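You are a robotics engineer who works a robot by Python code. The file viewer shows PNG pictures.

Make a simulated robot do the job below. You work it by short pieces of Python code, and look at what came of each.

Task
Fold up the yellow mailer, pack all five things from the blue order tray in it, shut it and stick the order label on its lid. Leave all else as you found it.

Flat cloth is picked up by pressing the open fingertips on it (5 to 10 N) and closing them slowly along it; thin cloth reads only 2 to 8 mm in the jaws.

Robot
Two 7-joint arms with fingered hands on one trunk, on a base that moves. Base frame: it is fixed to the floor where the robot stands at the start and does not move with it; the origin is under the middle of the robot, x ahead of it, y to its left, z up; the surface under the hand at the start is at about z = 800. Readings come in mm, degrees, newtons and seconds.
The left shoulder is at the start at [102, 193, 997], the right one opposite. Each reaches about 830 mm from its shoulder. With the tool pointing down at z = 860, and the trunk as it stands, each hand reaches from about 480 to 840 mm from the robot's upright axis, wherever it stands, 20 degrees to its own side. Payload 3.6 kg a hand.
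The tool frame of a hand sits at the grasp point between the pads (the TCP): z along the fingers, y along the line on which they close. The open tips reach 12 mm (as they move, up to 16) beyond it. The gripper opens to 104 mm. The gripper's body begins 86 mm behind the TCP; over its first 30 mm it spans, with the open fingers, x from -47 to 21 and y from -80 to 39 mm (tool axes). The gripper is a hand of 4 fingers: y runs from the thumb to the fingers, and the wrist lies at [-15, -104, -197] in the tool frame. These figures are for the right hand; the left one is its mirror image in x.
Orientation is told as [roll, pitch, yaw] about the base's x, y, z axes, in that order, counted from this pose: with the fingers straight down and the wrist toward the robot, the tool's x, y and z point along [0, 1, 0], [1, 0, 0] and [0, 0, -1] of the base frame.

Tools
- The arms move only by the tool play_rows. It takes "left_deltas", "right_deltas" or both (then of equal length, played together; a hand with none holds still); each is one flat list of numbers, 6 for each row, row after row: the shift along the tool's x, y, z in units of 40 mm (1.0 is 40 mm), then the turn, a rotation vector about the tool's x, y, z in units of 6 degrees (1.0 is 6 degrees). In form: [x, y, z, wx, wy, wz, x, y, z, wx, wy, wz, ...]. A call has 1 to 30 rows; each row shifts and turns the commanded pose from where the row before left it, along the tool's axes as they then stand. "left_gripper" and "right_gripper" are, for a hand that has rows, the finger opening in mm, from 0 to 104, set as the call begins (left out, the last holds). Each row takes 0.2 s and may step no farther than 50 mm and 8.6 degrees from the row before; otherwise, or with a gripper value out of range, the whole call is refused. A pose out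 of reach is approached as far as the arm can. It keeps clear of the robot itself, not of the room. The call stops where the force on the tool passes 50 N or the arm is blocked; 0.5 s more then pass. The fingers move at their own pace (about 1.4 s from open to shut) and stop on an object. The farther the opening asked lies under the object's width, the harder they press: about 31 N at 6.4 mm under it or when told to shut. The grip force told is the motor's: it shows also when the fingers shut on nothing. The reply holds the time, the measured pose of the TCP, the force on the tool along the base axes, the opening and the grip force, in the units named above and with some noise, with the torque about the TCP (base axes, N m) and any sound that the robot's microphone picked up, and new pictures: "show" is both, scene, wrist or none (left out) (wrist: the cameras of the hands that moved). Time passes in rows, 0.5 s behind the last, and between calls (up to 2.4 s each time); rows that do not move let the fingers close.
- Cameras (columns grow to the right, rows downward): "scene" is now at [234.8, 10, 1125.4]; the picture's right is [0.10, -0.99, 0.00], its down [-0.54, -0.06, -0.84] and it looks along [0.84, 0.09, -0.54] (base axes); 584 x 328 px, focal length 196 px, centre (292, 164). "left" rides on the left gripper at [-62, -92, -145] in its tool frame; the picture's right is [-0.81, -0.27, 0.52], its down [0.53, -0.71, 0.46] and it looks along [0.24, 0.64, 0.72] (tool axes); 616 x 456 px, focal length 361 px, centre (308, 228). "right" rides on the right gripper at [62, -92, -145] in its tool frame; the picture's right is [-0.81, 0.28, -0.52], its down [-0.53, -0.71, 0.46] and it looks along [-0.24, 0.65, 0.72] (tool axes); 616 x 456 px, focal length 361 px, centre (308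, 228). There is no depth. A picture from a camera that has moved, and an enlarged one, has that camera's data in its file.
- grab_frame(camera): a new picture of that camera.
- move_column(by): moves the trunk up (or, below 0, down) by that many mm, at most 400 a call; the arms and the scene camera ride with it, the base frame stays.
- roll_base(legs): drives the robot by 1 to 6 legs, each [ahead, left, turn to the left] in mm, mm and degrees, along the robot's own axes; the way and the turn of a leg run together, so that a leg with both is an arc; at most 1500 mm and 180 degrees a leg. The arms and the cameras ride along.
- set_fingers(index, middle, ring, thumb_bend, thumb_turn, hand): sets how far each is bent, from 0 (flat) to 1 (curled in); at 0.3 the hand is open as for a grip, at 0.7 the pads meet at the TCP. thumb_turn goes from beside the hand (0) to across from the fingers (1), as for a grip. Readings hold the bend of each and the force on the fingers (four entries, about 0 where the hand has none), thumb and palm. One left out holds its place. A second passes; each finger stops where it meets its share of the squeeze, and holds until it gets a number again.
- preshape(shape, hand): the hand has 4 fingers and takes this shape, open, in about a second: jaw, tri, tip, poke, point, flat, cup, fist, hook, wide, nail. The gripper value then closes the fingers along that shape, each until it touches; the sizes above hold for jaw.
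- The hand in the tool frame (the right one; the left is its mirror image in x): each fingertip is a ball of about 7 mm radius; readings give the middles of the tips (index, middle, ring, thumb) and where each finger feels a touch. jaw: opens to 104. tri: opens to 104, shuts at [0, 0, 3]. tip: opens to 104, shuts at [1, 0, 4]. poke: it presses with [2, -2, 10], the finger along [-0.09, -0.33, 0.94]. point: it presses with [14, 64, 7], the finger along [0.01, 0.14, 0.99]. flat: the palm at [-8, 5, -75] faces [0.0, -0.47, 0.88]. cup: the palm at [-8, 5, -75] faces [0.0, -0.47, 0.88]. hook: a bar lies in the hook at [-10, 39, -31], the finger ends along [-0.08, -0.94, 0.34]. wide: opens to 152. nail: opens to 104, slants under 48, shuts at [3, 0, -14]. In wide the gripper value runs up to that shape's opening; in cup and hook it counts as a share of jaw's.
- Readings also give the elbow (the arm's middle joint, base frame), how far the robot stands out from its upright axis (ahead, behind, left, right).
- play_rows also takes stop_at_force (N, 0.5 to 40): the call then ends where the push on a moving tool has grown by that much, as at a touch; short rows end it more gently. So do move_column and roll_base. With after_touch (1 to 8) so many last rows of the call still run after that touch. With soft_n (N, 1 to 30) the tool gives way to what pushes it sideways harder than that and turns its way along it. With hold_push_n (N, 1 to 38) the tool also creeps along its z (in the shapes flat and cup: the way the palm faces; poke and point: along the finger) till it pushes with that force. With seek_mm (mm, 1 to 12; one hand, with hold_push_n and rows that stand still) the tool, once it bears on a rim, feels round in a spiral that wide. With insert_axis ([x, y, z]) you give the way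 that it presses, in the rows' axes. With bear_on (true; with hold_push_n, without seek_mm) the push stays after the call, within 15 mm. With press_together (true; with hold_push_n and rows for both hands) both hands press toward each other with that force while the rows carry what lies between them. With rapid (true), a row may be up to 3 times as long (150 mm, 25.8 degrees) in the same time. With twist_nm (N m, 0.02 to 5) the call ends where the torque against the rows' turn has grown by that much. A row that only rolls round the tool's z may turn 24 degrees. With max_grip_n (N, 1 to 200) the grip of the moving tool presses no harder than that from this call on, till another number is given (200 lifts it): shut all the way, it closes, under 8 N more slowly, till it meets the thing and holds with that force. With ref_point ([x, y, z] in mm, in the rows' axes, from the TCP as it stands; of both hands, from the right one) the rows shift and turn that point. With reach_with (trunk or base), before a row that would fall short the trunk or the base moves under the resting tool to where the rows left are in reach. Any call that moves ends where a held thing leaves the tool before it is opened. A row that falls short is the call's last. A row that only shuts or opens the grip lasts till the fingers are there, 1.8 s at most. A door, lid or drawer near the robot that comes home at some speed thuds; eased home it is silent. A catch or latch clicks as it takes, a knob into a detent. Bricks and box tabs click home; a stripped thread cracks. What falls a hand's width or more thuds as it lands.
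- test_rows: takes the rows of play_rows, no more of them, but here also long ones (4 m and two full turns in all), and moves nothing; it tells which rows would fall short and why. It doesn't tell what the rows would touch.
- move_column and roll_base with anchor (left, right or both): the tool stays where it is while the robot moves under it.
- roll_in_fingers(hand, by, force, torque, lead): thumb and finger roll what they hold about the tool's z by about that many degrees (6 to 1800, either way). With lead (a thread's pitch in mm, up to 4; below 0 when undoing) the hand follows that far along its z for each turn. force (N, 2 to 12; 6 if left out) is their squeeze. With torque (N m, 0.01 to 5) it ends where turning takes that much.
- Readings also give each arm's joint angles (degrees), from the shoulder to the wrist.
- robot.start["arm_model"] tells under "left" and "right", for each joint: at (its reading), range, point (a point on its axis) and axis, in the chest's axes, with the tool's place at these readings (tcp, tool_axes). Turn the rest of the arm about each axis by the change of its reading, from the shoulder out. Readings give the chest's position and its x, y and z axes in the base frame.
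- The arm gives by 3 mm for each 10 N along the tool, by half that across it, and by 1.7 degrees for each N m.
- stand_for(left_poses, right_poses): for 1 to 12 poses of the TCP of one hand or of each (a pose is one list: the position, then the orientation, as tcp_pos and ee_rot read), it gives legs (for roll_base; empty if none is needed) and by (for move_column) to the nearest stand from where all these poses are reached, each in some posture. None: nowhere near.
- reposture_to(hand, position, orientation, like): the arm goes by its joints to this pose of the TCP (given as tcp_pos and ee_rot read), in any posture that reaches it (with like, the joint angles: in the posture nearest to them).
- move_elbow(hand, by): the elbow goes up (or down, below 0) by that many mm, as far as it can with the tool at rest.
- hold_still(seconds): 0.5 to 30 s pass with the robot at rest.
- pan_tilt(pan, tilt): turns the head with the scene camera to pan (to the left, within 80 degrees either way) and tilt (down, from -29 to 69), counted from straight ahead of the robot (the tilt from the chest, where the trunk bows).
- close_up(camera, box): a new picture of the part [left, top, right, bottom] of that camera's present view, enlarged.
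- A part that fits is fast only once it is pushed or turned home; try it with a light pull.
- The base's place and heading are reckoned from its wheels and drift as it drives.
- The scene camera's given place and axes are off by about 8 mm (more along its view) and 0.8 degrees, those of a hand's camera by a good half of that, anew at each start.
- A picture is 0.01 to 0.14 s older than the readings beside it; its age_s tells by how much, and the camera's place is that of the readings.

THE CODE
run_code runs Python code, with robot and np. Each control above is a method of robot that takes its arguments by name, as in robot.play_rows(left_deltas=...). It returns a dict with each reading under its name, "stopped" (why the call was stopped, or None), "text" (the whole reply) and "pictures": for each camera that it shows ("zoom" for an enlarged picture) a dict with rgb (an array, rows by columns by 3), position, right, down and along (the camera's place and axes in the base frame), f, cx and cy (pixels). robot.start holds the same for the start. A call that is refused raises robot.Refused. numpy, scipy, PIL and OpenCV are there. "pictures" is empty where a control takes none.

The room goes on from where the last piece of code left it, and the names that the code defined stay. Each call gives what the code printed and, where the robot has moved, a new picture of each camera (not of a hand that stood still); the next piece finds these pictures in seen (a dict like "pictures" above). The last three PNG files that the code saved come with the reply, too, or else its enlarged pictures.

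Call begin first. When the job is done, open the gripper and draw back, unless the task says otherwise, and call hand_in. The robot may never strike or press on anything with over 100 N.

Request:
begin()

```text
The code runs in /workdir/runs/start0.
clock: 0.0
left_tcp_pos: [508.4, 69.4, 1091.4]
left_ee_rot: [0.0, -0.1, 0.0]
left_force: [-0.3, 0.2, 0.3]
left_torque: [-0.04, 0.0, -0.03]
left_grip_width: 103.7
left_grasp_force: 0.1
left_shape: jaw
left_bend: [0.3, 0.3, 0.3, 0.3, 0.97]
left_finger forces: [0.0, 0.0, 0.0, 0.1, 0.1, 0.0]
left_fingertips: [[-6.0, 58.3, 3.8], [10.0, 59.5, 3.6], [28.1, 60.3, -0.2], [0.7, -58.9, 2.3]]
left_joint angles: [148.9, 27.1, -58.8, 99.4, 78.5, -115.2, 65.8]
left_elbow: [367.7, 311.1, 1116.6]
right_tcp_pos: [468.9, -379.2, 1010.9]
right_ee_rot: [-0.1, -0.1, 0.0]
right_force: [0.4, 0.4, 0.6]
right_torque: [0.04, 0.0, -0.01]
right_grip_width: 103.8
right_grasp_force: 0.1
right_shape: jaw
right_bend: [0.3, 0.3, 0.3, 0.3, 0.97]
right_finger forces: [0.1, 0.0, 0.0, 0.0, 0.0, 0.0]
right_fingertips: [[5.4, 57.6, 2.8], [-10.7, 59.0, 4.3], [-28.0, 58.8, -0.6], [-0.4, -58.9, 2.3]]
right_joint angles: [51.3, 111.6, 11.2, 110.0, 104.6, -70.6, 24.1]
right_elbow: [101.2, -479.8, 1120.2]
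trunk travel left (down, up): [-225.0, 311.0]
robot x, y, heading: [-1.3, -1.3, 0.1]
stands out: [584.0, 294.0, 386.0, 554.0]
chest position: [85.0, 0.7, 1010.1]
chest axes: [[0.7872, 0.0, -0.6166], [0.0, 1.0, 0.0], [0.6166, 0.0, 0.7872]]
head pan, tilt: [5.9, 32.9]
at 0 s; pictures: scene, right, left
```

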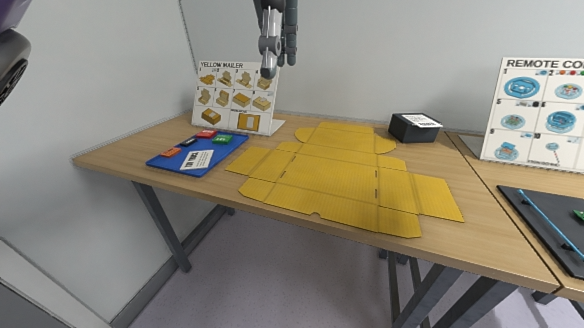

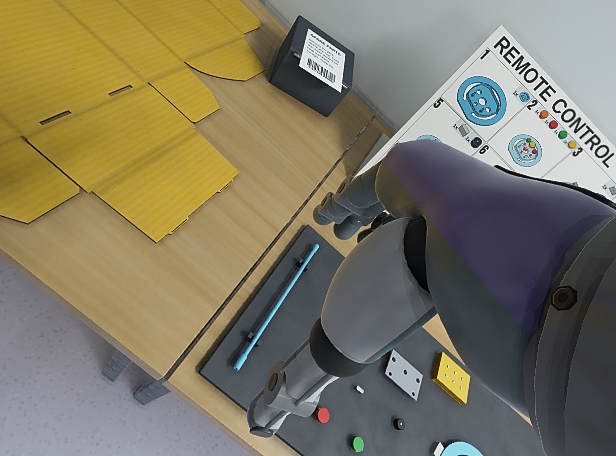

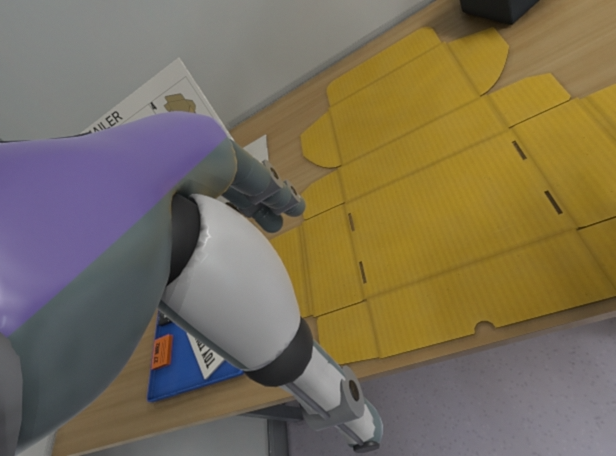

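```python
from PIL import Image
import os
print(robot.start.keys())
print(robot.start['arm_model'])
def save(p,name,scale=1):
    im=Image.fromarray(p['rgb'].astype('uint8'))
    if scale!=1: im=im.resize((int(im.width*scale),int(im.height*scale)),Image.LANCZOS)
    im.save(name)
r=robot.close_up(camera='scene',box=[185,55,290,140]); save(r['pictures']['zoom'],'a.png'); print(r['pictures']['zoom']['rgb'].shape)
r=robot.close_up(camera='scene',box=[140,115,260,190]); save(r['pictures']['zoom'],'b.png')
r=robot.close_up(camera='scene',box=[215,100,475,250]); save(r['pictures']['zoom'],'c.png')
```

```text
dict_keys(['stopped', 'text', 'clock', 'left_tcp_pos', 'left_ee_rot', 'left_force', 'left_torque', 'left_grip_width', 'left_grasp_force', 'left_shape', 'left_bend', 'left_finger forces', 'left_fingertips', 'left_joint angles', 'left_elbow', 'right_tcp_pos', 'right_ee_rot', 'right_force', 'right_torque', 'right_grip_width', 'right_grasp_force', 'right_shape', 'right_bend', 'right_finger forces', 'right_fingertips', 'right_joint angles', 'right_elbow', 'trunk travel left (down, up)', 'robot x, y, heading', 'stands out', 'chest position', 'chest axes', 'head pan, tilt', 'pictures', 'arm_model'])
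{'left': {'at': [148.92, 27.08, -58.77, 99.41, 78.51, -115.17, 65.82], 'range': [[-66.0, 170.0], [-23.0, 147.0], [-147.0, 147.0], [2.0, 144.0], [-164.0, 164.0], [-115.0, 115.0], [-172.0, 172.0]], 'point': [[20.0, 124.6, 0.0], [20.0, 192.6, 0.0], [63.0, 235.2, 71.4], [156.3, 312.5, 255.4], [139.4, 245.8, 323.4], [77.7, 84.2, 415.1], [130.8, 84.2, 400.9]], 'axis': [[0.0, -1.0, 0.0], [-0.8564, 0.0, 0.5163], [-0.4597, -0.4553, -0.7625], [0.8542, -0.4617, -0.2392], [0.315, 0.8255, -0.4683], [-0.2353, -0.4101, -0.8812], [-0.9661, -0.0001, 0.258]], 'slides': [False, False, False, False, False, False, False], 'tcp': [281.5, 69.2, 324.2], 'tool_axes': [[-0.0003, 1.0, -0.0004], [0.7875, 0.0005, 0.6163], [0.6163, -0.0002, -0.7875]]}, 'right': {'at': [51.26, 111.61, 11.23, 109.99, 104.58, -70.6, 24.08], 'range': [[-66.0, 170.0], [-23.0, 147.0], [-147.0, 147.0], [2.0, 144.0], [-164.0, 164.0], [-115.0, 115.0], [-172.0, 172.0]], 'point': [[20.0, -124.6, 0.0], [20.0, -192.6, 0.0], [-6.9, -279.6, 21.6], [-55.8, -480.6, 97.5], [-9.0, -469.8, 181.4], [97.2, -394.4, 327.6], [150.3, -394.4, 313.5]], 'axis': [[0.0, -1.0, 0.0], [-0.6258, 0.0, -0.78], [-0.2873, -0.9297, 0.2305], [-0.8332, 0.3612, 0.4187], [0.5423, 0.3853, 0.7466], [0.1048, -0.9127, 0.3949], [0.9664, -0.0002, -0.2569]], 'slides': [False, False, False, False, False, False, False], 'tcp': [301.1, -379.4, 236.9], 'tool_axes': [[0.0, 1.0, -0.0006], [0.7868, 0.0004, 0.6172], [0.6172, -0.0005, -0.7868]]}}
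(328, 584, 3)
at 0 s; pictures: a.png, b.png, c.png
```

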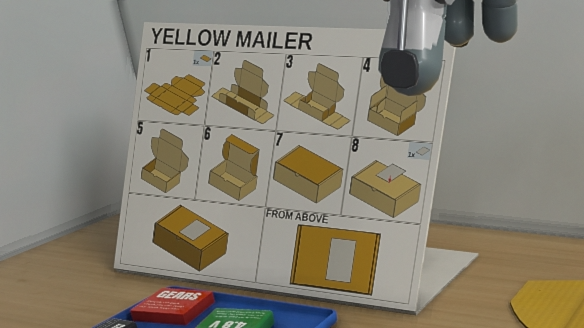

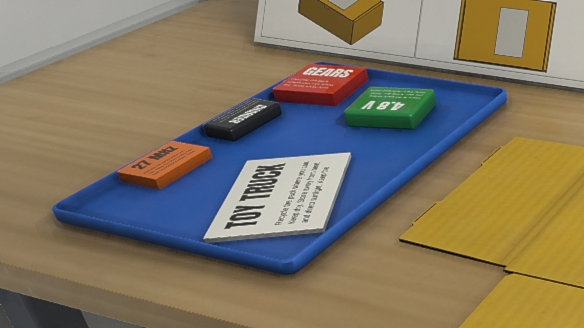

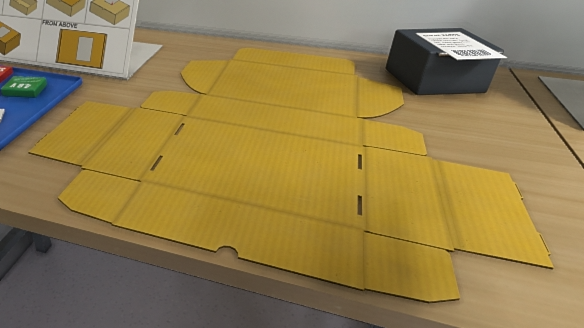

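```python
r=robot.close_up(camera='scene',box=[195,68,240,92]); save(r['pictures']['zoom'],'a.png',1.6)
r=robot.close_up(camera='scene',box=[232,68,277,92]); save(r['pictures']['zoom'],'b.png',1.6)
r=robot.close_up(camera='scene',box=[192,85,276,112]); save(r['pictures']['zoom'],'c.png',1.8)
print({k:v for k,v in r['pictures']['zoom'].items() if k!='rgb'})
print({k:v for k,v in robot.start['pictures']['scene'].items() if k!='rgb'})
```

```text
{'position': array([ 234.8,   10. , 1125.4]), 'right': array([ 0.1024, -0.9947,  0.    ]), 'down': array([-0.5404, -0.0556, -0.8396]), 'along': array([ 0.8352,  0.086 , -0.5432]), 'f': 1365.9, 'cx': 695.2, 'cy': 619.4, 'age_s': 0.038}
{'position': array([ 234.8,   10. , 1125.4]), 'right': array([ 0.1024, -0.9947,  0.    ]), 'down': array([-0.5404, -0.0556, -0.8396]), 'along': array([ 0.8352,  0.086 , -0.5432]), 'f': 196.5, 'cx': 292.0, 'cy': 164.0, 'age_s': 0.038}
at 0 s; pictures: a.png, b.png, c.png
```

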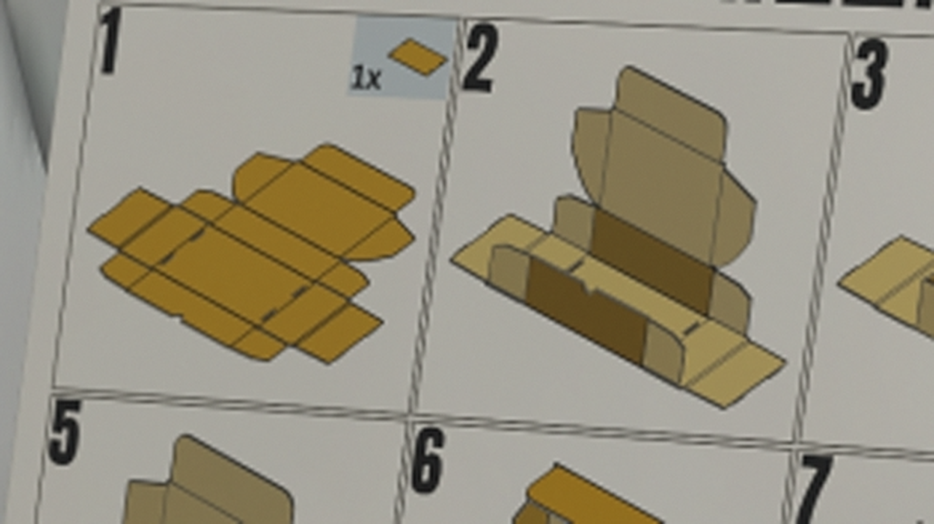

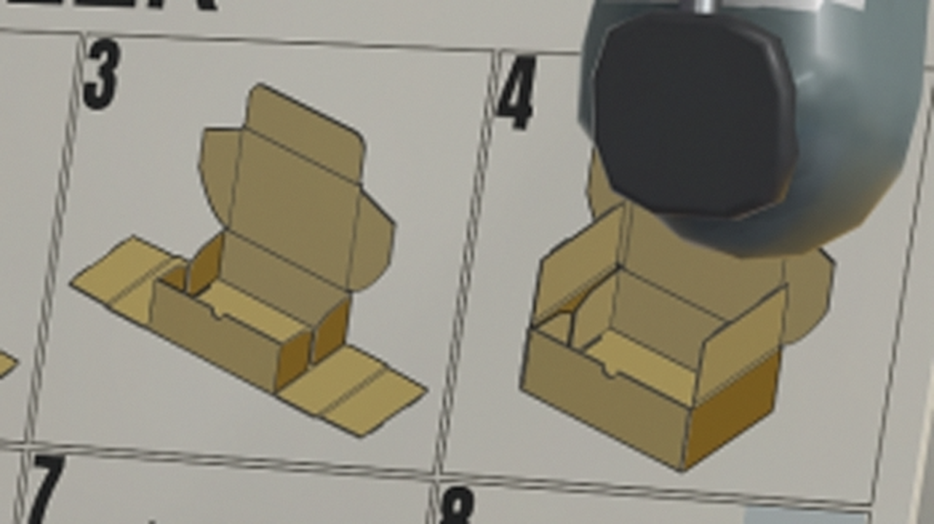

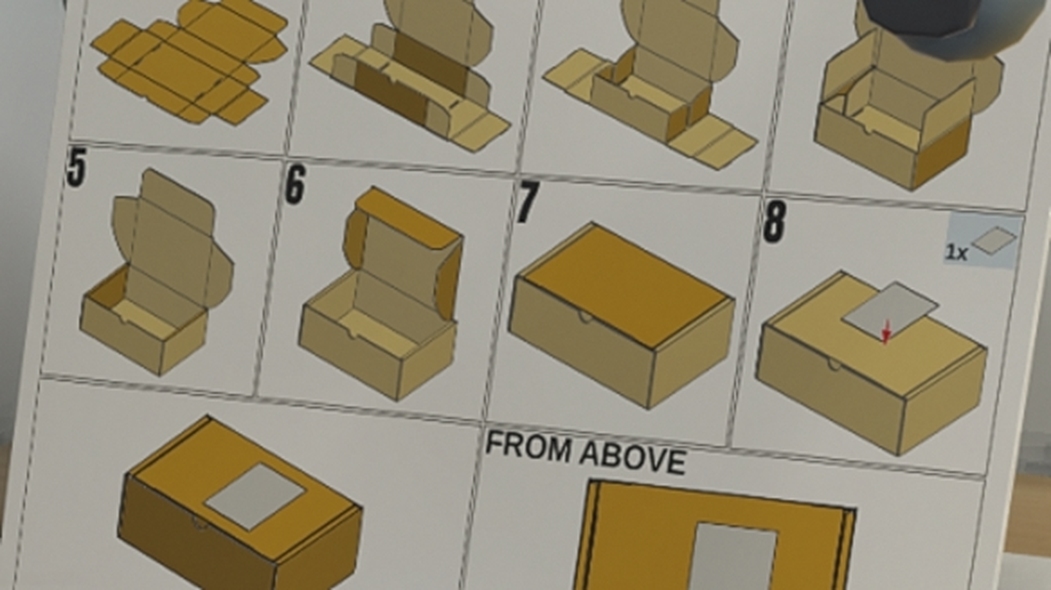

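```python
import cv2, json
from scipy.spatial.transform import Rotation as Rot
np.set_printoptions(precision=1,suppress=True,linewidth=160)
def ray(p,u,v):
    d=np.array(p['along'])+np.array(p['right'])*(u-p['cx'])/p['f']+np.array(p['down'])*(v-p['cy'])/p['f']
    return np.array(p['position'],float),d/np.linalg.norm(d)
def bp(p,u,v,z=800):
    o,d=ray(p,u,v); t=(z-o[2])/d[2]; return o+t*d
def proj(p,X):
    X=np.array(X,float)-np.array(p['position']); z=X@np.array(p['along'])
    return np.array([p['cx']+p['f']*(X@np.array(p['right']))/z,p['cy']+p['f']*(X@np.array(p['down']))/z]).T
def ortho(ps,z,xr,yr,s=1.5,grid=50):
    # top view: up = +x, left=+y
    if isinstance(ps,dict): ps=[ps]
    H=int((xr[1]-xr[0])*s); W=int((yr[1]-yr[0])*s)
    xs=xr[1]-(np.arange(H)+.5)/s; ys=yr[1]-(np.arange(W)+.5)/s
    X,Y=np.meshgrid(xs,ys,indexing='ij'); P=np.stack([X,Y,np.full_like(X,z)],-1).reshape(-1,3)
    out=np.zeros((H,W,3),np.uint8)
    for p in ps:
        uv=proj(p,P).reshape(H,W,2).astype(np.float32)
        im=cv2.remap(p['rgb'].astype(np.uint8),uv[...,0]-.5,uv[...,1]-.5,cv2.INTER_CUBIC)
        h,w=p['rgb'].shape[:2]
        m=(uv[...,0]>1)&(uv[...,0]<w-1)&(uv[...,1]>1)&(uv[...,1]<h-1)
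        out[m]=im[m]
    if grid:
        for x in range(int(np.ceil(xr[0]/grid))*grid,int(xr[1]),grid):
            r_=int((xr[1]-x)*s); cv2.line(out,(0,r_),(12,r_),(255,0,0),1); cv2.putText(out,str(x),(14,r_+4),0,0.4,(255,0,0),1)
            for y in range(int(np.ceil(yr[0]/grid))*grid,int(yr[1]),grid):
                c=int((yr[1]-y)*s); cv2.drawMarker(out,(c,r_),(255,0,0),cv2.MARKER_CROSS,5,1)
        for y in range(int(np.ceil(yr[0]/grid))*grid,int(yr[1]),grid):
            c=int((yr[1]-y)*s); cv2.line(out,(c,0),(c,12),(255,0,0),1); cv2.putText(out,str(y),(c-12,24),0,0.4,(255,0,0),1)
    return out
def zoom(box,cam='scene'):
    return robot.close_up(camera=cam,box=[int(b) for b in box])['pictures']['zoom']
tiles=[]
for u in (130,220,310,400):
    for v in (100,150,200):
        tiles.append(zoom([u,v,u+97,v+55]))
o=ortho(tiles,800,(400,1050),(-500,600),1.3)
Image.fromarray(o).save('a.png')
z=zoom([380,100,460,145]); save(z,'b.png',1.6)
z=zoom([192,105,276,137]); save(z,'c.png',1.6)
```

```text
at 0 s; pictures: a.png, b.png, c.png
```

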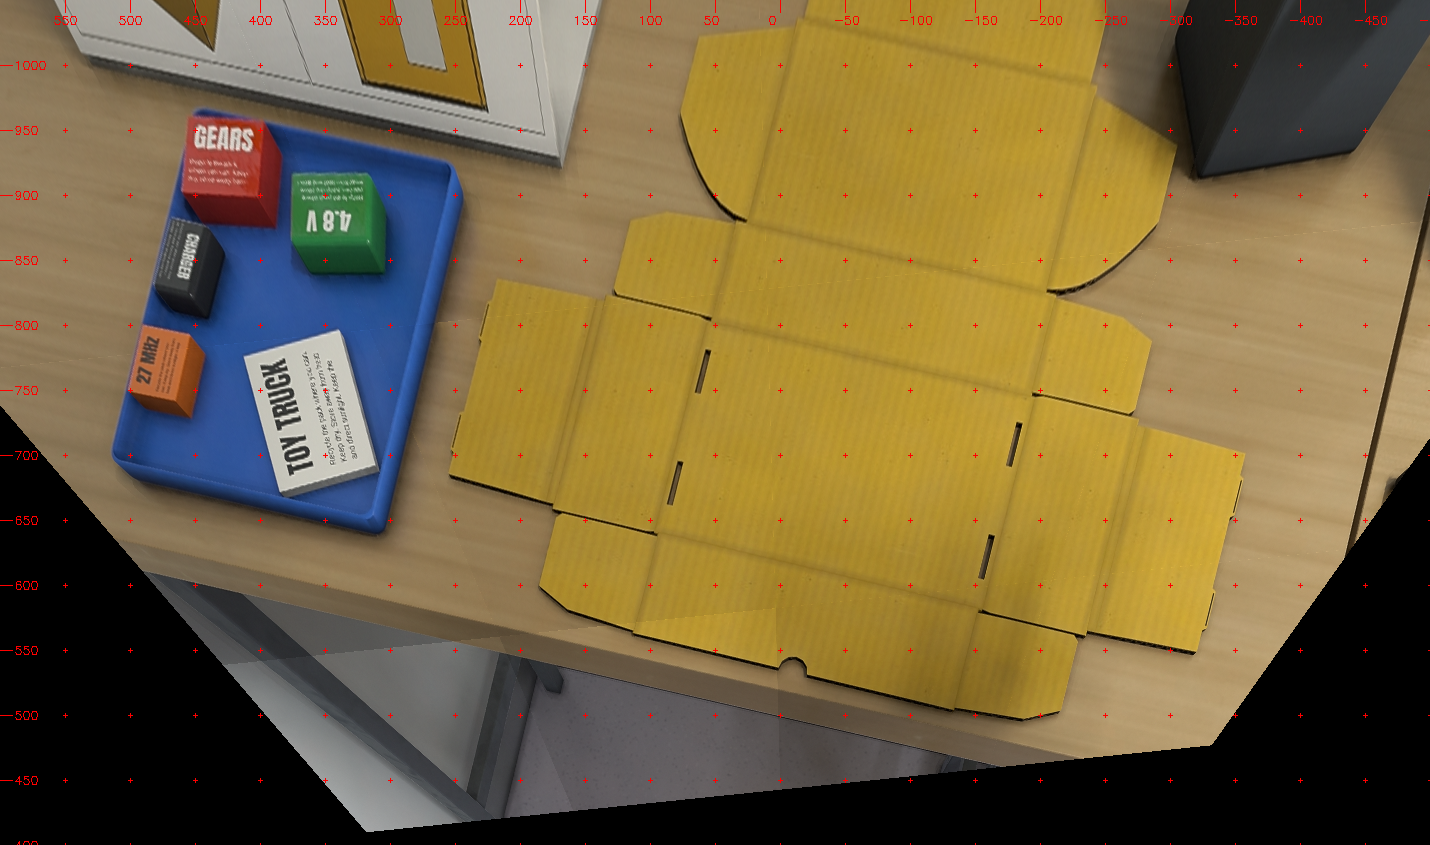

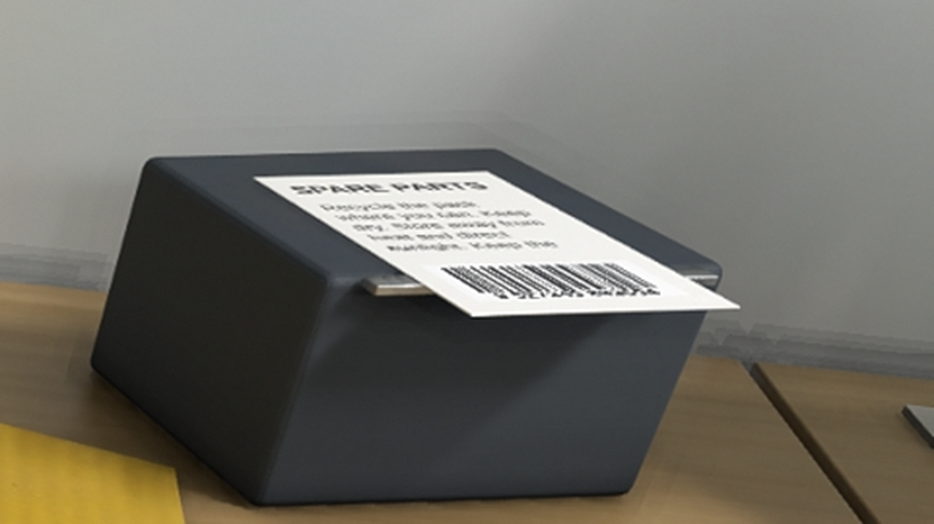

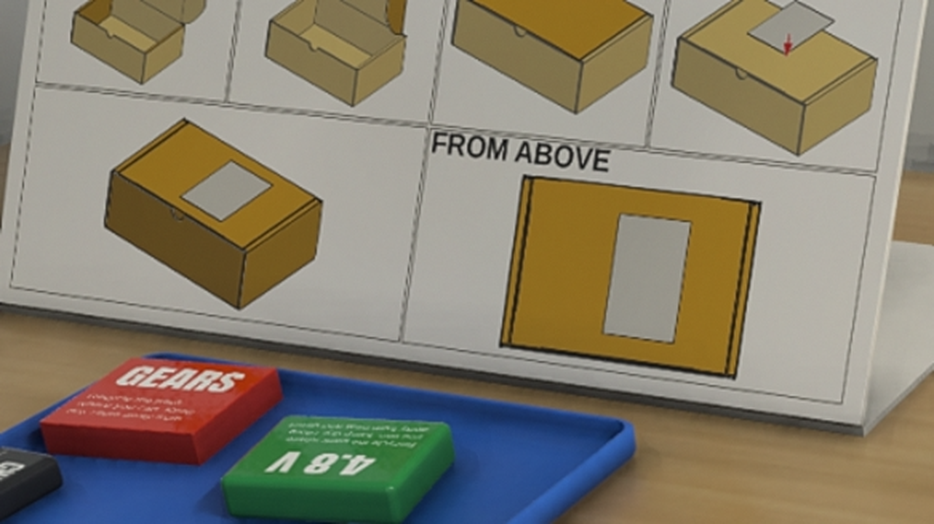

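```python
import time
R0=np.array([[0,1,0],[1,0,0],[0,0,-1.]]).T
def rpy2R(r): return Rot.from_euler('xyz',r,degrees=True).as_matrix()@R0
def R2rpy(R): return Rot.from_matrix(R@R0.T).as_euler('xyz',degrees=True)
def Rx(a): return Rot.from_euler('x',a,degrees=True).as_matrix()
def Ry(a): return Rot.from_euler('y',a,degrees=True).as_matrix()
def Rz(a): return Rot.from_euler('z',a,degrees=True).as_matrix()
S=dict(robot.start)
def upd(r):
    for k,v in r.items():
        if k not in('pictures',): S[k]=v
    return r
def meas(h): return np.array(S[h+'_tcp_pos'],float),rpy2R(S[h+'_ee_rot'])
r=upd(robot.roll_base(legs=[[0,0,-13.5],[0,110,0]]))
print(r['text'])
r=upd(robot.pan_tilt(pan=0,tilt=35))
print({k:v for k,v in r['pictures']['scene'].items() if k!='rgb'})
```

```text
clock: 2.8
left_tcp_pos: [536.6, 55.6, 1090.8]
left_ee_rot: [0.0, 0.0, -13.8]
left_force: [0.8, 0.0, -0.7]
left_torque: [-0.06, 0.02, -0.02]
left_grip_width: 103.7
left_grasp_force: 0.1
left_shape: jaw
left_bend: [0.3, 0.3, 0.3, 0.3, 0.97]
left_finger forces: [0.0, 0.0, 0.1, 0.1, 0.0, 0.0]
left_fingertips: [[-6.0, 58.3, 3.8], [10.0, 59.5, 3.6], [28.1, 60.3, -0.2], [0.7, -58.9, 2.3]]
left_joint angles: [148.9, 27.1, -58.8, 99.4, 78.5, -115.2, 65.8]
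left_elbow: [460.1, 324.6, 1113.4]
right_tcp_pos: [391.2, -371.6, 1011.4]
right_ee_rot: [0.0, 0.1, -14.0]
right_force: [0.9, 0.2, 0.7]
right_torque: [-0.01, -0.03, -0.01]
right_grip_width: 103.8
right_grasp_force: 0.1
right_shape: jaw
right_bend: [0.3, 0.3, 0.3, 0.3, 0.97]
right_finger forces: [0.0, 0.0, 0.0, 0.1, 0.0, 0.0]
right_fingertips: [[5.4, 57.6, 2.8], [-10.7, 59.0, 4.3], [-28.0, 58.8, -0.6], [-0.4, -58.9, 2.3]]
right_joint angles: [51.3, 111.6, 11.2, 110.0, 104.6, -70.6, 24.1]
right_elbow: [11.4, -380.7, 1120.2]
trunk travel left (down, up): [-225.0, 311.0]
robot x, y, heading: [31.3, 110.1, -14.0]
stands out: [584.0, 294.0, 387.0, 554.0]
chest position: [109.7, 88.4, 1009.0]
chest axes: [[0.7641, -0.1895, -0.6167], [0.2404, 0.9707, -0.0004], [0.5986, -0.148, 0.7872]]
head pan, tilt: [5.9, 32.9]
{'position': array([ 254.1,   54. , 1121.8]), 'right': array([-0.2, -1. ,  0. ]), 'down': array([-0.6,  0.1, -0.8]), 'along': array([ 0.8, -0.2, -0.6]), 'f': 196.5, 'cx': 292.0, 'cy': 164.0, 'age_s': 0.028}
at 4 s; pictures: scene, right, left
```

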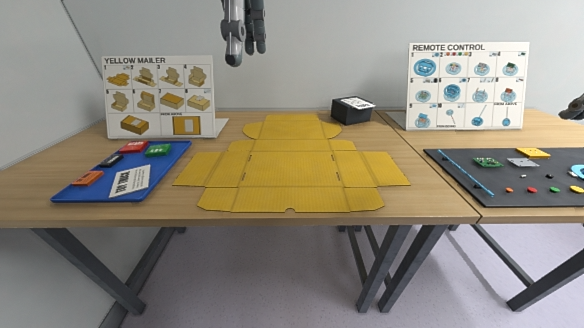

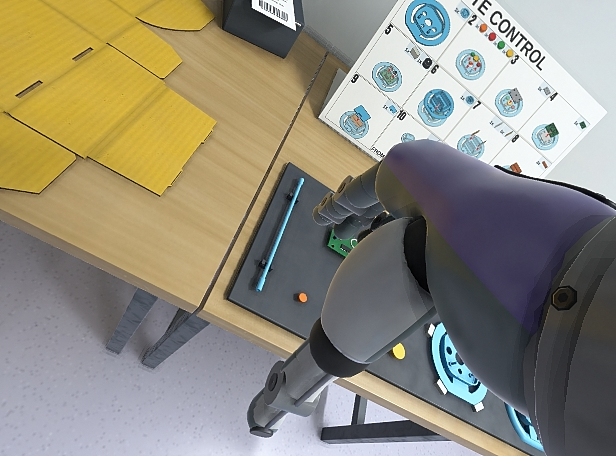

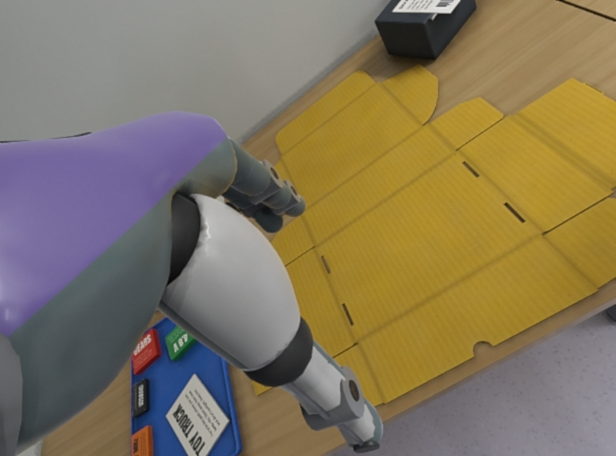

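```python
TH=-13.7
RT=Rz(TH)   # T -> base
def toT(v): return RT.T@np.array(v,float)
def toB(v): return RT@np.array(v,float)
def camT(p):
    q=dict(p)
    for k in('position','right','down','along'): q[k]=toT(p[k])
    return q
def meas(h): return toT(S[h+'_tcp_pos']),RT.T@rpy2R(S[h+'_ee_rot'])
def zoom(box,cam='scene'):
    return camT(robot.close_up(camera=cam,box=[int(b) for b in box])['pictures']['zoom'])
def grab(cam='scene'):
    return camT(robot.grab_frame(camera=cam)['pictures'][cam])
def hires(cam='scene',box=None,k=3):
    # stitched enlarged picture with camera data
    W,H=(584,328) if cam=='scene' else (616,456)
    if box is None: box=[0,0,W,H]
    base=grab(cam)
    w,h=W//k,H//k
    out=np.zeros((int((box[3]-box[1])*k),int((box[2]-box[0])*k),3),np.uint8)
    q=dict(base); q['f']=base['f']*k; q['cx']=(base['cx']-box[0])*k; q['cy']=(base['cy']-box[1])*k
    us=list(range(box[0],max(box[2]-w,box[0]),w-2))+[max(min(box[2]-w,W-w),0)]
    vs=list(range(box[1],max(box[3]-h,box[1]),h-2))+[max(min(box[3]-h,H-h),0)]
    U,V=np.meshgrid(np.arange(out.shape[1])+.5,np.arange(out.shape[0])+.5)
    for u in us:
        for v in vs:
            z=zoom([u,v,u+w,v+h],cam)
            mu=((U-q['cx'])/q['f']*z['f']+z['cx']).astype(np.float32); mv=((V-q['cy'])/q['f']*z['f']+z['cy']).astype(np.float32)
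            im=cv2.remap(z['rgb'].astype(np.uint8),mu-.5,mv-.5,cv2.INTER_LINEAR,borderMode=cv2.BORDER_REPLICATE)
            hh,ww=z['rgb'].shape[:2]
            m=(mu>=0)&(mu<=ww)&(mv>=0)&(mv<=hh)
            out[m]=im[m]
    q['rgb']=out
    return q
t=time.time()
p0=hires('scene',[30,80,430,235],4)
print(time.time()-t)
save(p0,'a.png')
Image.fromarray(ortho(p0,803,(480,1150),(-300,720),1.5)).save('b.png')
pl0=hires('left',None,2)
Image.fromarray(ortho(pl0,803,(480,1150),(-300,720),1.5)).save('c.png')
print(toT([31.3,110.1,0]))
```

```text
3.9370360374450684
[  4.3 114.4   0. ]
at 4 s; pictures: a.png, b.png, c.png
```

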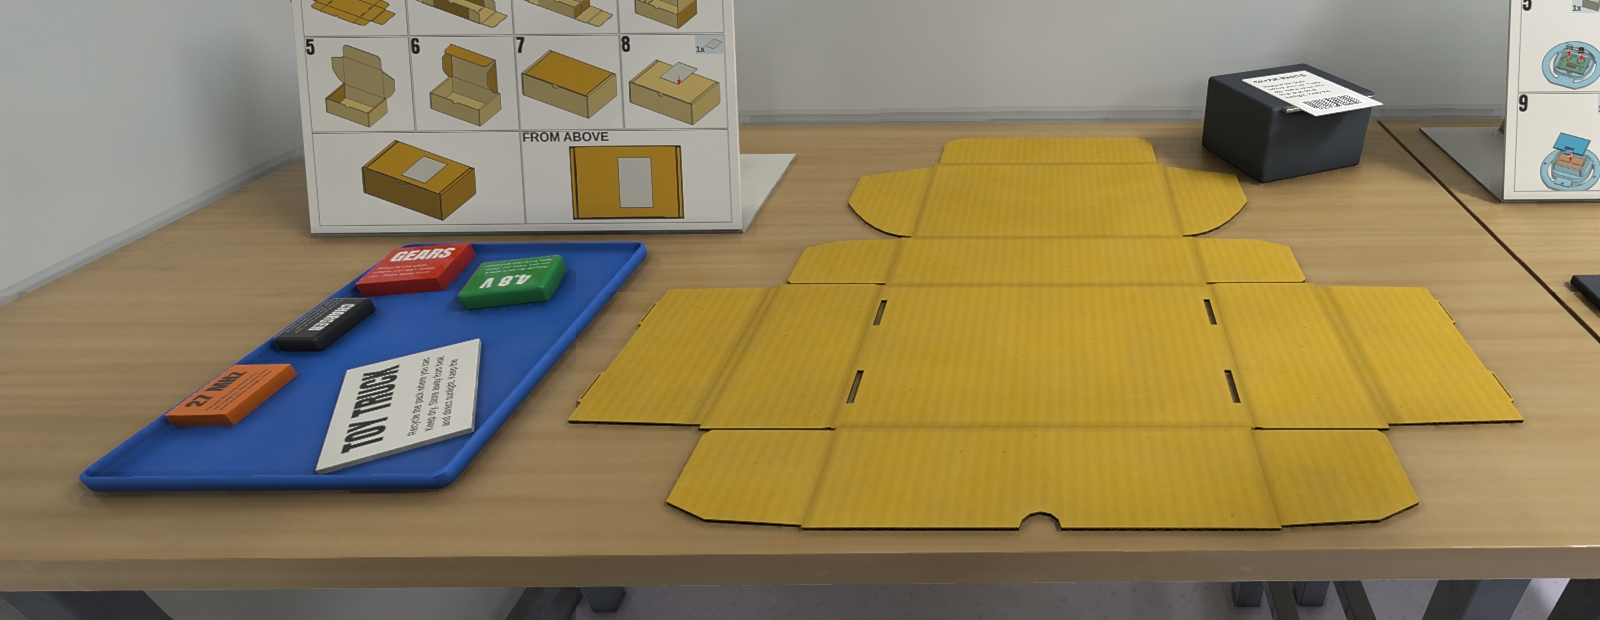

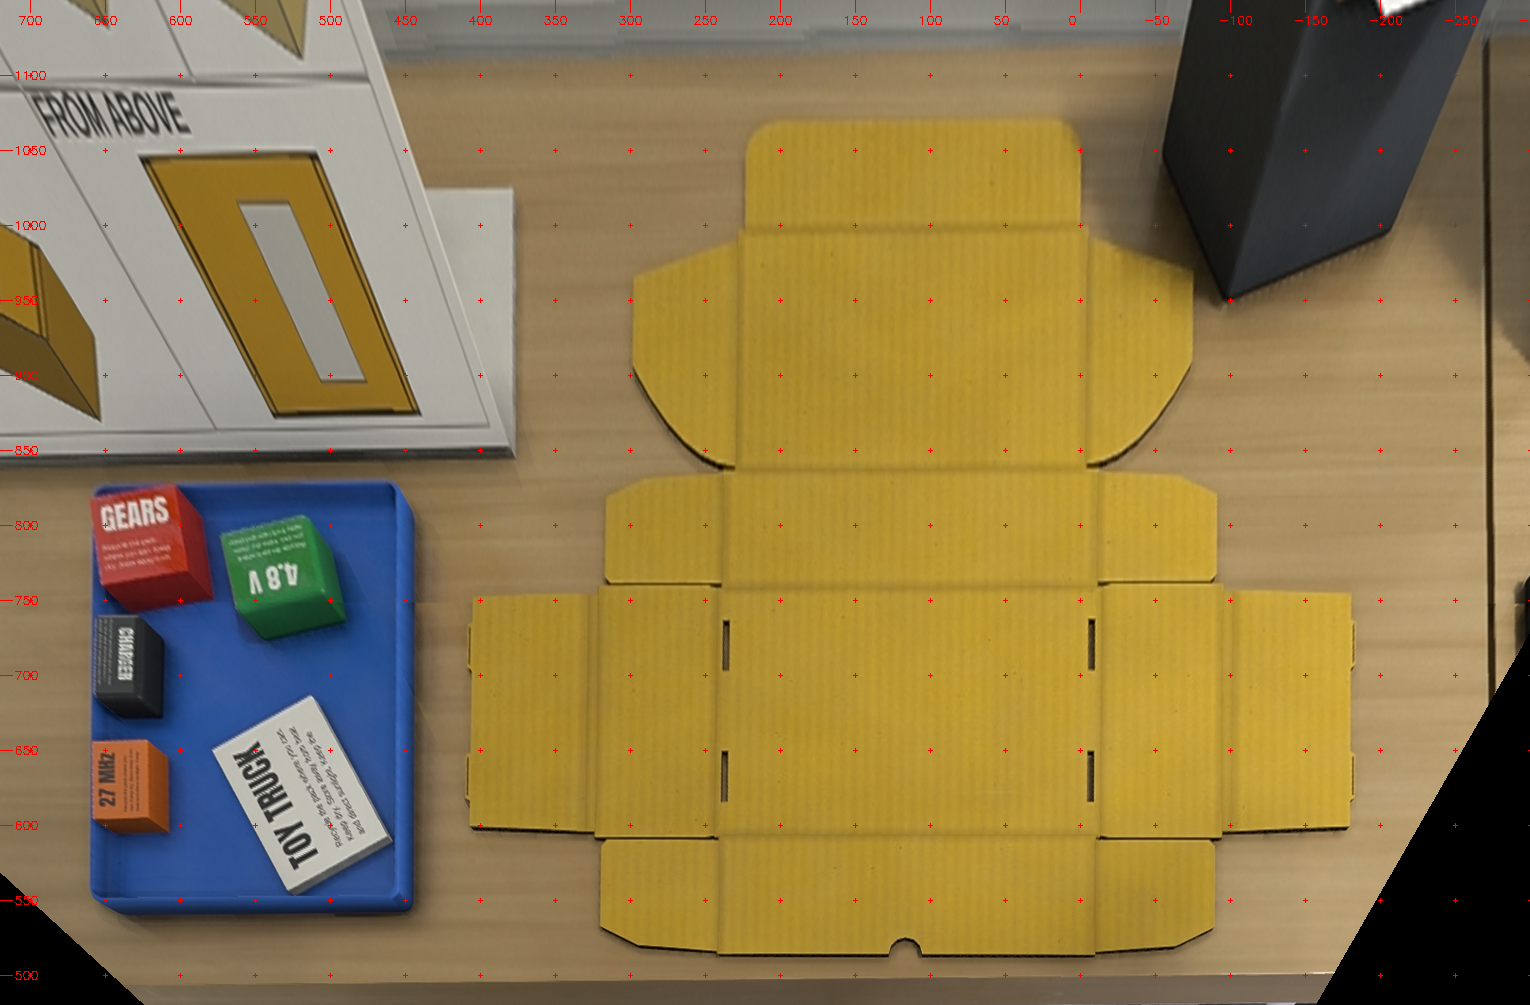

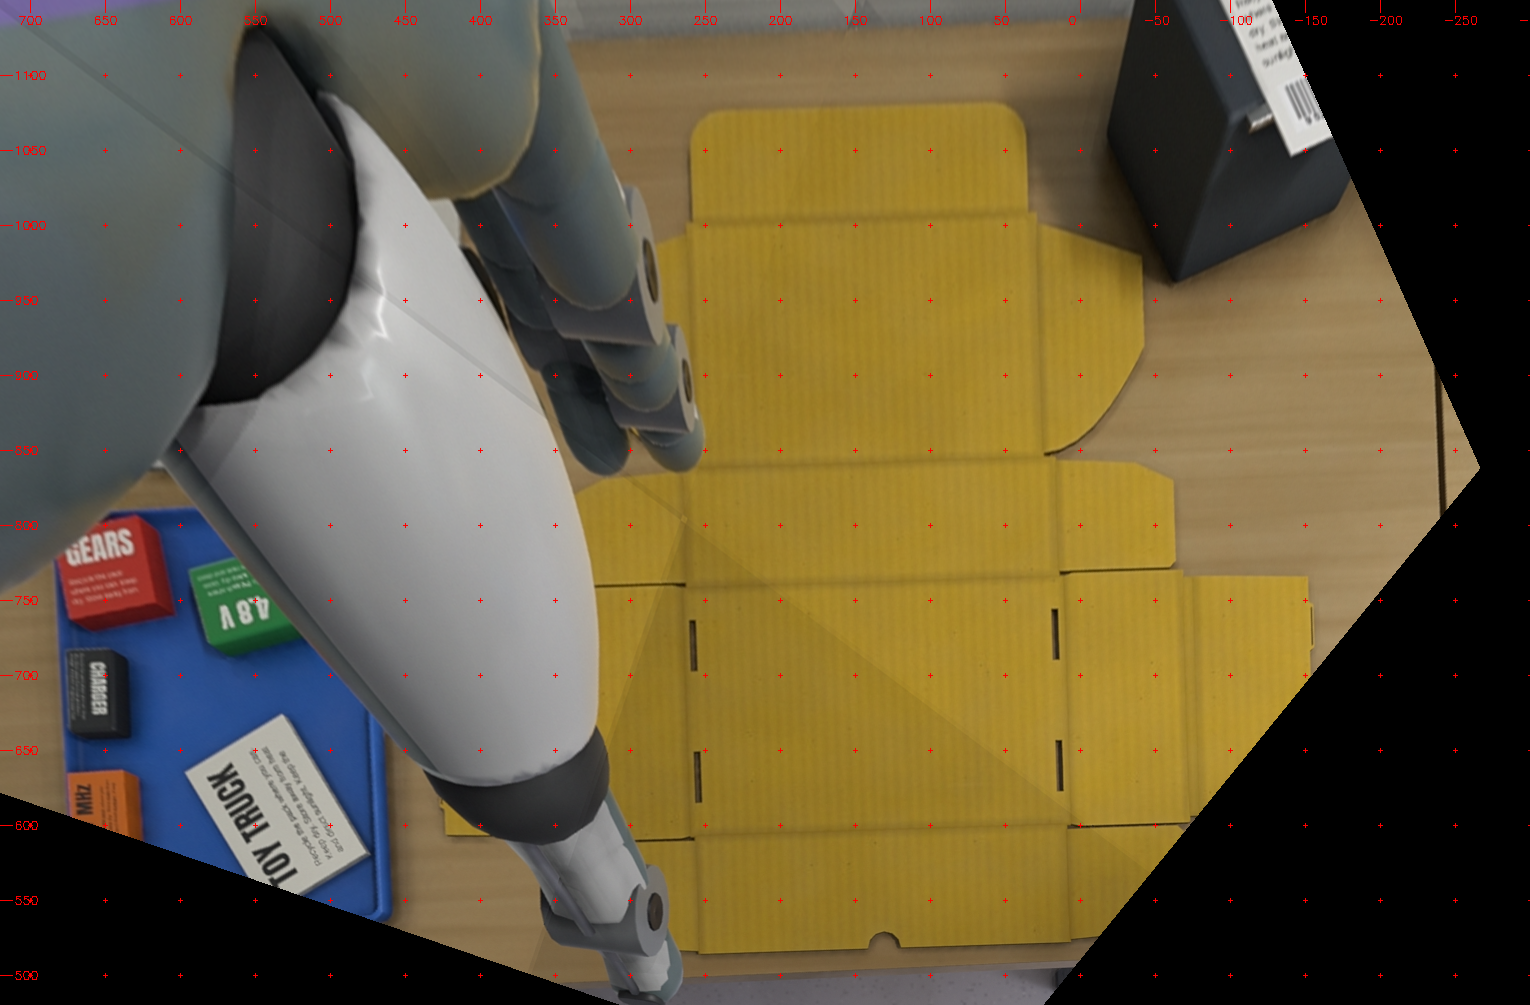

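```python
from scipy.spatial.transform import Slerp
CMD={h:meas(h) for h in('left','right')}
def sync(*hs):
    for h in (hs or ('left','right')): CMD[h]=meas(h)
def ori(roll=0,pitch=0,yaw=0): return Rz(yaw)@Ry(pitch)@Rx(roll)@R0
def ang(Ra,Rb): return np.degrees(Rot.from_matrix(Ra.T@Rb).magnitude())
def interp(a,b,n):
    rv=Rot.from_matrix(a[1].T@b[1]).as_rotvec()
    return [(a[0]+(np.array(b[0])-a[0])*k/n,a[1]@Rot.from_rotvec(rv*k/n).as_matrix()) for k in range(1,n+1)]
def mkrows(start,poses):
    out=[];p,R=start
    for q,Q in poses:
        out.append(list(R.T@(q-p)/40)+list(np.degrees(Rot.from_matrix(R.T@Q).as_rotvec())/6)); p,R=q,Q
    return np.array(out)
def dense(ways,step,astep):
    n=max(len(w) for w in ways.values())
    for h in ways: ways[h]=[(np.array(p,float),R) for p,R in ways[h]]; ways[h]=ways[h]+[ways[h][-1]]*(n-len(ways[h]))
    cur={h:CMD[h] for h in ways}; out={h:[] for h in ways}
    for i in range(n):
        k=max(max(np.linalg.norm(ways[h][i][0]-cur[h][0])/step,ang(cur[h][1],ways[h][i][1])/astep) for h in ways)
        k=max(1,int(np.ceil(k-1e-6)))
        for h in ways: out[h]+=interp(cur[h],ways[h][i],k); cur[h]=ways[h][i]
    return out
def force(h): return toT(S[h+'_force'])
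def stat(h):
    p,R=meas(h)
    return f"{h[0].upper()} p{p} rpy{R2rpy(R)} err{p-CMD[h][0]} {ang(R,CMD[h][1]):.1f}d F{force(h)} w{S[h+'_grip_width']} ff{S[h+'_finger forces']}"
def extra(r):
    known=('clock','left_tcp','left_ee','left_force','left_torque','left_gr','left_sh','left_bend','left_finger','left_joint','left_elbow','right_tcp','right_ee','right_force','right_torque','right_gr','right_sh','right_bend','right_finger','right_joint','right_elbow','trunk travel','robot x','stands out','chest','head pan')
    return ' | '.join(l for l in r['text'].split('\n') if l.strip() and not l.startswith(known))
def go(L=None,R=None,step=35,astep=7,lg=None,rg=None,quiet=False,**kw):
    ways={}
    if L is not None: ways['left']=L if isinstance(L,list) else [L]
    if R is not None: ways['right']=R if isinstance(R,list) else [R]
    d=dense(ways,step,astep); n=len(list(d.values())[0])
    for i in range(0,n,30):
        a=dict(kw)
        for h in d: a[h+'_deltas']=[float(x) for x in mkrows(CMD[h],d[h][i:i+30]).ravel()]
        if i==0:
            if lg is not None: a['left_gripper']=lg
            if rg is not None: a['right_gripper']=rg
        r=upd(robot.play_rows(**a))
        for h in d: CMD[h]=d[h][min(i+30,n)-1]
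        e=extra(r)
        if e: print('  >>',e)
        bad=[h for h in d if np.linalg.norm(meas(h)[0]-CMD[h][0])>4+0.35*np.linalg.norm(force(h)) or ang(meas(h)[1],CMD[h][1])>4]
        if not quiet and (i+30>=n or r['stopped'] or bad):
            for h in d: print(stat(h))
        if r['stopped'] or bad or 'hold_push_n' in kw:
            if bad and not r['stopped'] and 'hold_push_n' not in kw: print('  !! short',bad)
            for h in d: sync(h)
            if r['stopped'] or (bad and 'hold_push_n' not in kw): break
    return r
def test(L=None,R=None,step=150,astep=30):
    ways={}
    if L is not None: ways['left']=L if isinstance(L,list) else [L]
    if R is not None: ways['right']=R if isinstance(R,list) else [R]
    d=dense(ways,step,astep)
    r=robot.test_rows(**{h+'_deltas':[float(x) for x in mkrows(CMD[h],d[h]).ravel()] for h in d})
    return r['text']
print(test(L=([560,330,1000],ori()),R=([560,-120,1000],ori())))
r=go(L=([560,330,1000],ori()),R=([560,-120,1000],ori()))
print(r['text'])
```

```text
every row is in reach
left fingertips at the last pose, as now bent (base frame): [[677.0, 168.0, 997.0], [682.0, 184.0, 996.0], [687.0, 200.0, 1000.0], [565.0, 201.0, 998.0]]
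right fingertips at the last pose, as now bent (base frame): [[573.0, -256.0, 996.0], [570.0, -273.0, 995.0], [566.0, -290.0, 999.0], [458.0, -235.0, 997.0]]
  >> left joints allow a turn about the tool's z of: [120.0, -80.0] | right joints allow a turn about the tool's z of: [70.0, -120.0]
L p[558.6 329.5 999.9] rpy[-0.1  0.1 -0.1] err[-1.4 -0.5 -0.1] 0.2d F[-0.3 -0.2 -1. ] w103.7 ff[0.0, 0.0, 0.0, 0.0, 0.0, 0.0]
R p[ 558.7 -120.4  995.9] rpy[-0.1  0.2 -0.3] err[-1.3 -0.4 -4.1] 0.4d F[ 0.  -0.2 -0.1] w103.5 ff[0.0, 0.0, 0.0, 0.1, 0.0, 0.0]
  !! short ['right']
clock: 5.5
left_tcp_pos: [620.7, 187.8, 999.9]
left_ee_rot: [-0.1, 0.1, -13.8]
left_force: [-0.3, -0.1, -1.0]
left_torque: [-0.02, -0.01, -0.03]
left_grip_width: 103.7
left_grasp_force: 0.1
left_shape: jaw
left_bend: [0.3, 0.3, 0.3, 0.3, 0.97]
left_finger forces: [0.0, 0.0, 0.0, 0.0, 0.0, 0.0]
left_fingertips: [[-6.0, 58.3, 3.8], [10.0, 59.5, 3.6], [28.1, 60.3, -0.2], [0.7, -58.9, 2.3]]
left_joint angles: [139.4, 54.2, -66.5, 106.3, 76.6, -96.2, 48.4]
left_elbow: [419.4, 455.0, 1048.9]
right_tcp_pos: [514.3, -249.3, 995.9]
right_ee_rot: [-0.1, 0.2, -14.0]
right_force: [0.0, -0.2, -0.1]
right_torque: [-0.02, -0.01, 0.0]
right_grip_width: 103.5
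right_grasp_force: 0.1
right_shape: jaw
right_bend: [0.3, 0.3, 0.3, 0.3, 0.97]
right_finger forces: [0.0, 0.0, 0.0, 0.1, 0.0, 0.0]
right_fingertips: [[5.4, 57.6, 2.8], [-10.7, 59.0, 4.3], [-28.0, 58.8, -0.6], [-0.4, -58.9, 2.3]]
right_joint angles: [17.1, 136.0, 34.0, 106.4, 106.2, -54.4, 45.8]
right_elbow: [136.3, -325.2, 1210.6]
left joints allow a turn about the tool's z of: [120.0, -80.0]
right joints allow a turn about the tool's z of: [70.0, -120.0]
trunk travel left (down, up): [-225.0, 311.0]
robot x, y, heading: [31.4, 110.3, -14.0]
stands out: [635.0, 294.0, 504.0, 477.0]
chest position: [110.0, 89.1, 1010.7]
chest axes: [[0.7646, -0.1894, -0.616], [0.2405, 0.9706, 0.0001], [0.5979, -0.1482, 0.7878]]
head pan, tilt: [0.1, 35.0]
at 5 s; pictures: scene, right, left
```

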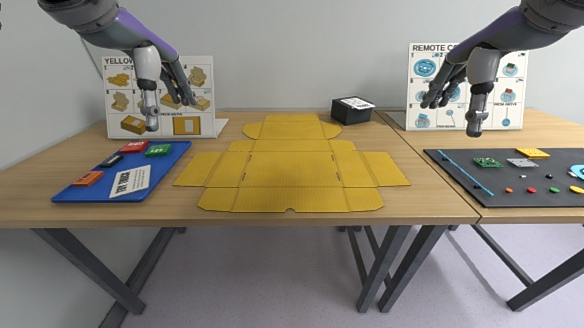

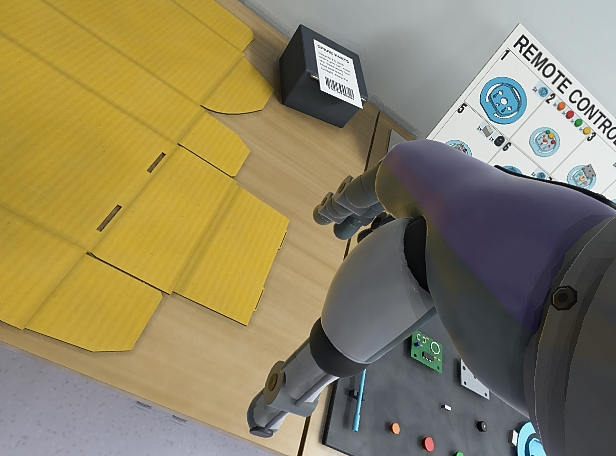

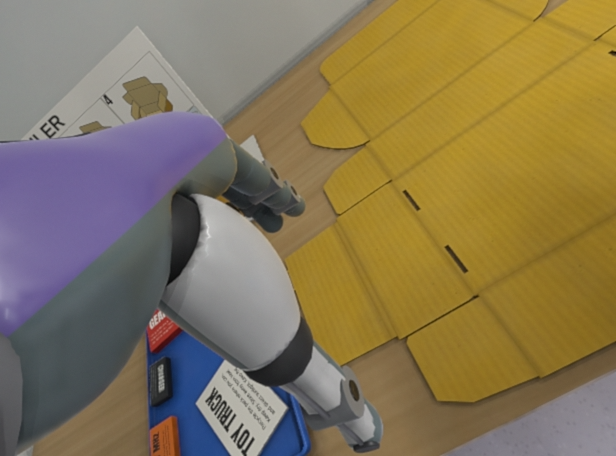

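```python
r=upd(robot.hold_still(seconds=1)); print(stat('left'));print(stat('right'))
r=upd(robot.move_column(by=170,anchor='both'))
print(r['text']); sync()
r=upd(robot.pan_tilt(pan=0,tilt=50))
print(camT(r['pictures']['scene'])['position'],camT(r['pictures']['scene'])['along']*100)
```

```text
L p[ 558.6  329.6 1000.3] rpy[ 0.   0.  -0.1] err[0.1 0.1 0.4] 0.1d F[-0.1 -0.7 -0.3] w103.7 ff[0.0, 0.0, 0.0, 0.0, 0.0, 0.0]
R p[ 558.3 -120.5  996.2] rpy[-0.1  0.   0.3] err[-0.4 -0.1  0.3] 0.6d F[ 0.3  0.7 -0.1] w103.5 ff[0.0, 0.0, 0.0, 0.1, 0.1, 0.0]
clock: 9.7
left_tcp_pos: [621.5, 187.6, 998.6]
left_ee_rot: [0.0, 0.1, -13.8]
left_force: [-0.8, 0.2, 0.1]
left_torque: [-0.01, -0.01, 0.02]
left_grip_width: 103.7
left_grasp_force: 0.0
left_shape: jaw
left_bend: [0.3, 0.3, 0.3, 0.3, 0.97]
left_finger forces: [0.0, 0.0, 0.1, 0.0, 0.1, 0.1]
left_fingertips: [[-6.0, 58.3, 3.8], [10.0, 59.5, 3.6], [28.1, 60.3, -0.2], [0.7, -58.9, 2.3]]
left_joint angles: [116.0, 58.4, -79.8, 111.4, 61.9, -75.6, 54.8]
left_elbow: [387.6, 480.1, 1158.3]
right_tcp_pos: [513.9, -249.2, 995.5]
right_ee_rot: [-0.2, 0.0, -13.4]
right_force: [0.4, 0.1, -0.6]
right_torque: [0.01, 0.0, -0.01]
right_grip_width: 103.5
right_grasp_force: 0.0
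right_shape: jaw
right_bend: [0.3, 0.3, 0.3, 0.3, 0.97]
right_finger forces: [0.0, 0.1, 0.0, 0.0, 0.1, 0.1]
right_fingertips: [[5.4, 57.6, 2.8], [-10.7, 59.0, 4.3], [-28.0, 58.8, -0.6], [-0.4, -58.9, 2.3]]
right_joint angles: [-9.3, 139.9, 24.2, 111.2, 78.9, -33.7, 69.5]
right_elbow: [170.7, -321.8, 1339.3]
trunk travel left (down, up): [-395.0, 141.0]
robot x, y, heading: [31.4, 110.3, -14.0]
stands out: [635.0, 260.0, 512.0, 462.0]
chest position: [79.5, 96.8, 1171.4]
chest axes: [[0.851, -0.2108, -0.4811], [0.2404, 0.9707, 0.0], [0.467, -0.1157, 0.8767]]
head pan, tilt: [0.1, 35.0]
[ 180.8  112.4 1266. ] [ 64.4  -0.3 -76.5]
at 11 s; pictures: scene
```

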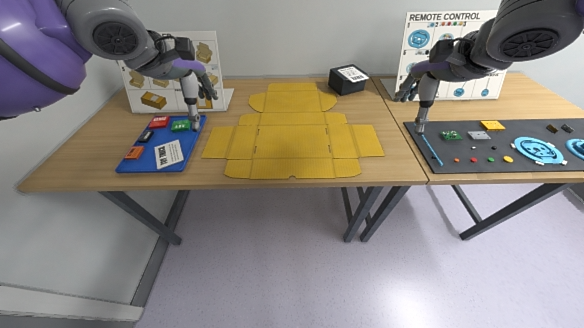

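```python
AM=robot.start['arm_model']
def fk_chest(h,q):
    m=AM[h]; Rr=np.eye(3); t=np.zeros(3); pts=[]; axs=[]
    for i in range(7):
        a=np.array(m['axis'][i]); a=a/np.linalg.norm(a); p=np.array(m['point'][i])
        pts.append(Rr@p+t); axs.append(Rr@a)
        Ri=Rot.from_rotvec(a*np.radians(q[i]-m['at'][i])).as_matrix()
        t=Rr@(p-Ri@p)+t; Rr=Rr@Ri
    return Rr@np.array(m['tcp'])+t,Rr@np.array(m['tool_axes']).T,np.array(pts),np.array(axs)
def chest(): return toT(S['chest position']),RT.T@np.array(S['chest axes']).T
def fk(h,q,ch=None):
    c,C=ch or chest(); p,R,pts,axs=fk_chest(h,q); return C@p+c,C@R,pts@C.T+c,axs@C.T
for h in('left','right'):
    p,R,pts,_=fk(h,S[h+'_joint angles']); print(p,meas(h)[0],R2rpy(R)); print(pts)
def repost(h,p,R,like=None):
    a=dict(hand=h,position=[float(x) for x in toB(p)],orientation=[float(x) for x in R2rpy(RT@R)])
    if like is not None: a['like']=[float(x) for x in like]
    r=upd(robot.reposture_to(**a)); CMD[h]=(np.array(p,float),R); print(stat(h),S[h+'_joint angles'],extra(r)); return r
r=upd(robot.move_elbow(hand='right',by=-180)); print(stat('right'),S['right_joint angles'],S['right_elbow'],extra(r))
```

```text
[ 559.4  328.8 1001.9] [ 559.   329.3 1000.6] [-0.   0.  -0.2]
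[[  72.2  237.4 1161.8]
 [  72.5  305.4 1161.8]
 [ 121.8  384.9 1159.5]
 [ 261.3  555.4 1158.3]
 [ 339.2  499.7 1171.9]
 [ 455.   344.3 1199.1]
 [ 488.1  344.1 1155.2]]
[ 557.7 -120.4  997.6] [ 558.3 -120.4  996.1] [-0.  -0.   0.3]
[[  71.3  -11.8 1161.8]
 [  71.   -79.8 1161.8]
 [ 114.9 -140.2 1218.2]
 [ 242.8 -272.3 1339.6]
 [ 325.1 -238.4 1301.9]
 [ 453.1 -136.  1194.8]
 [ 486.2 -135.8 1150.9]]
R p[ 558.5 -120.4  995.4] rpy[-0.2  0.1  0.3] err[ 0.2 -0.  -0.1] 0.1d F[-0.4  0.5  0.3] w103.5 ff[0.0, 0.0, 0.0, 0.0, 0.0, 0.0] [-64.7, 119.6, 99.2, 111.1, 62.1, -73.1, 52.8] [163.9, -386.6, 1157.8]
at 13 s; pictures: scene
```

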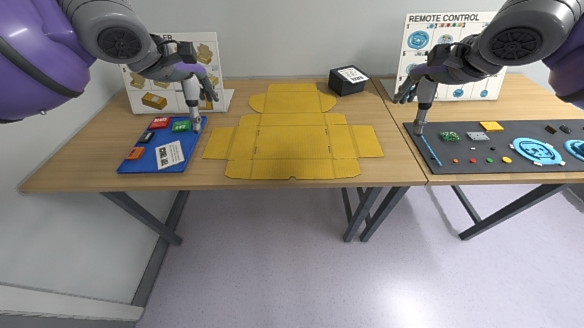

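```python
r=repost('right',[560,-110,1020],ori(),like=[116,58,-80,111,62,-75,54])
r=upd(robot.pan_tilt(pan=0,tilt=45))
```

```text
R p[ 559.8 -109.8 1019. ] rpy[ 0.   0.1 -0.2] err[-0.2  0.2 -1. ] 0.2d F[ 0.3  0.7 -0.3] w103.5 ff[0.0, 0.0, 0.0, 0.0, 0.0, 0.1] [-30.6, 123.1, 69.5, 110.1, 75.4, -66.3, 57.0]
at 20 s; pictures: scene, right
```

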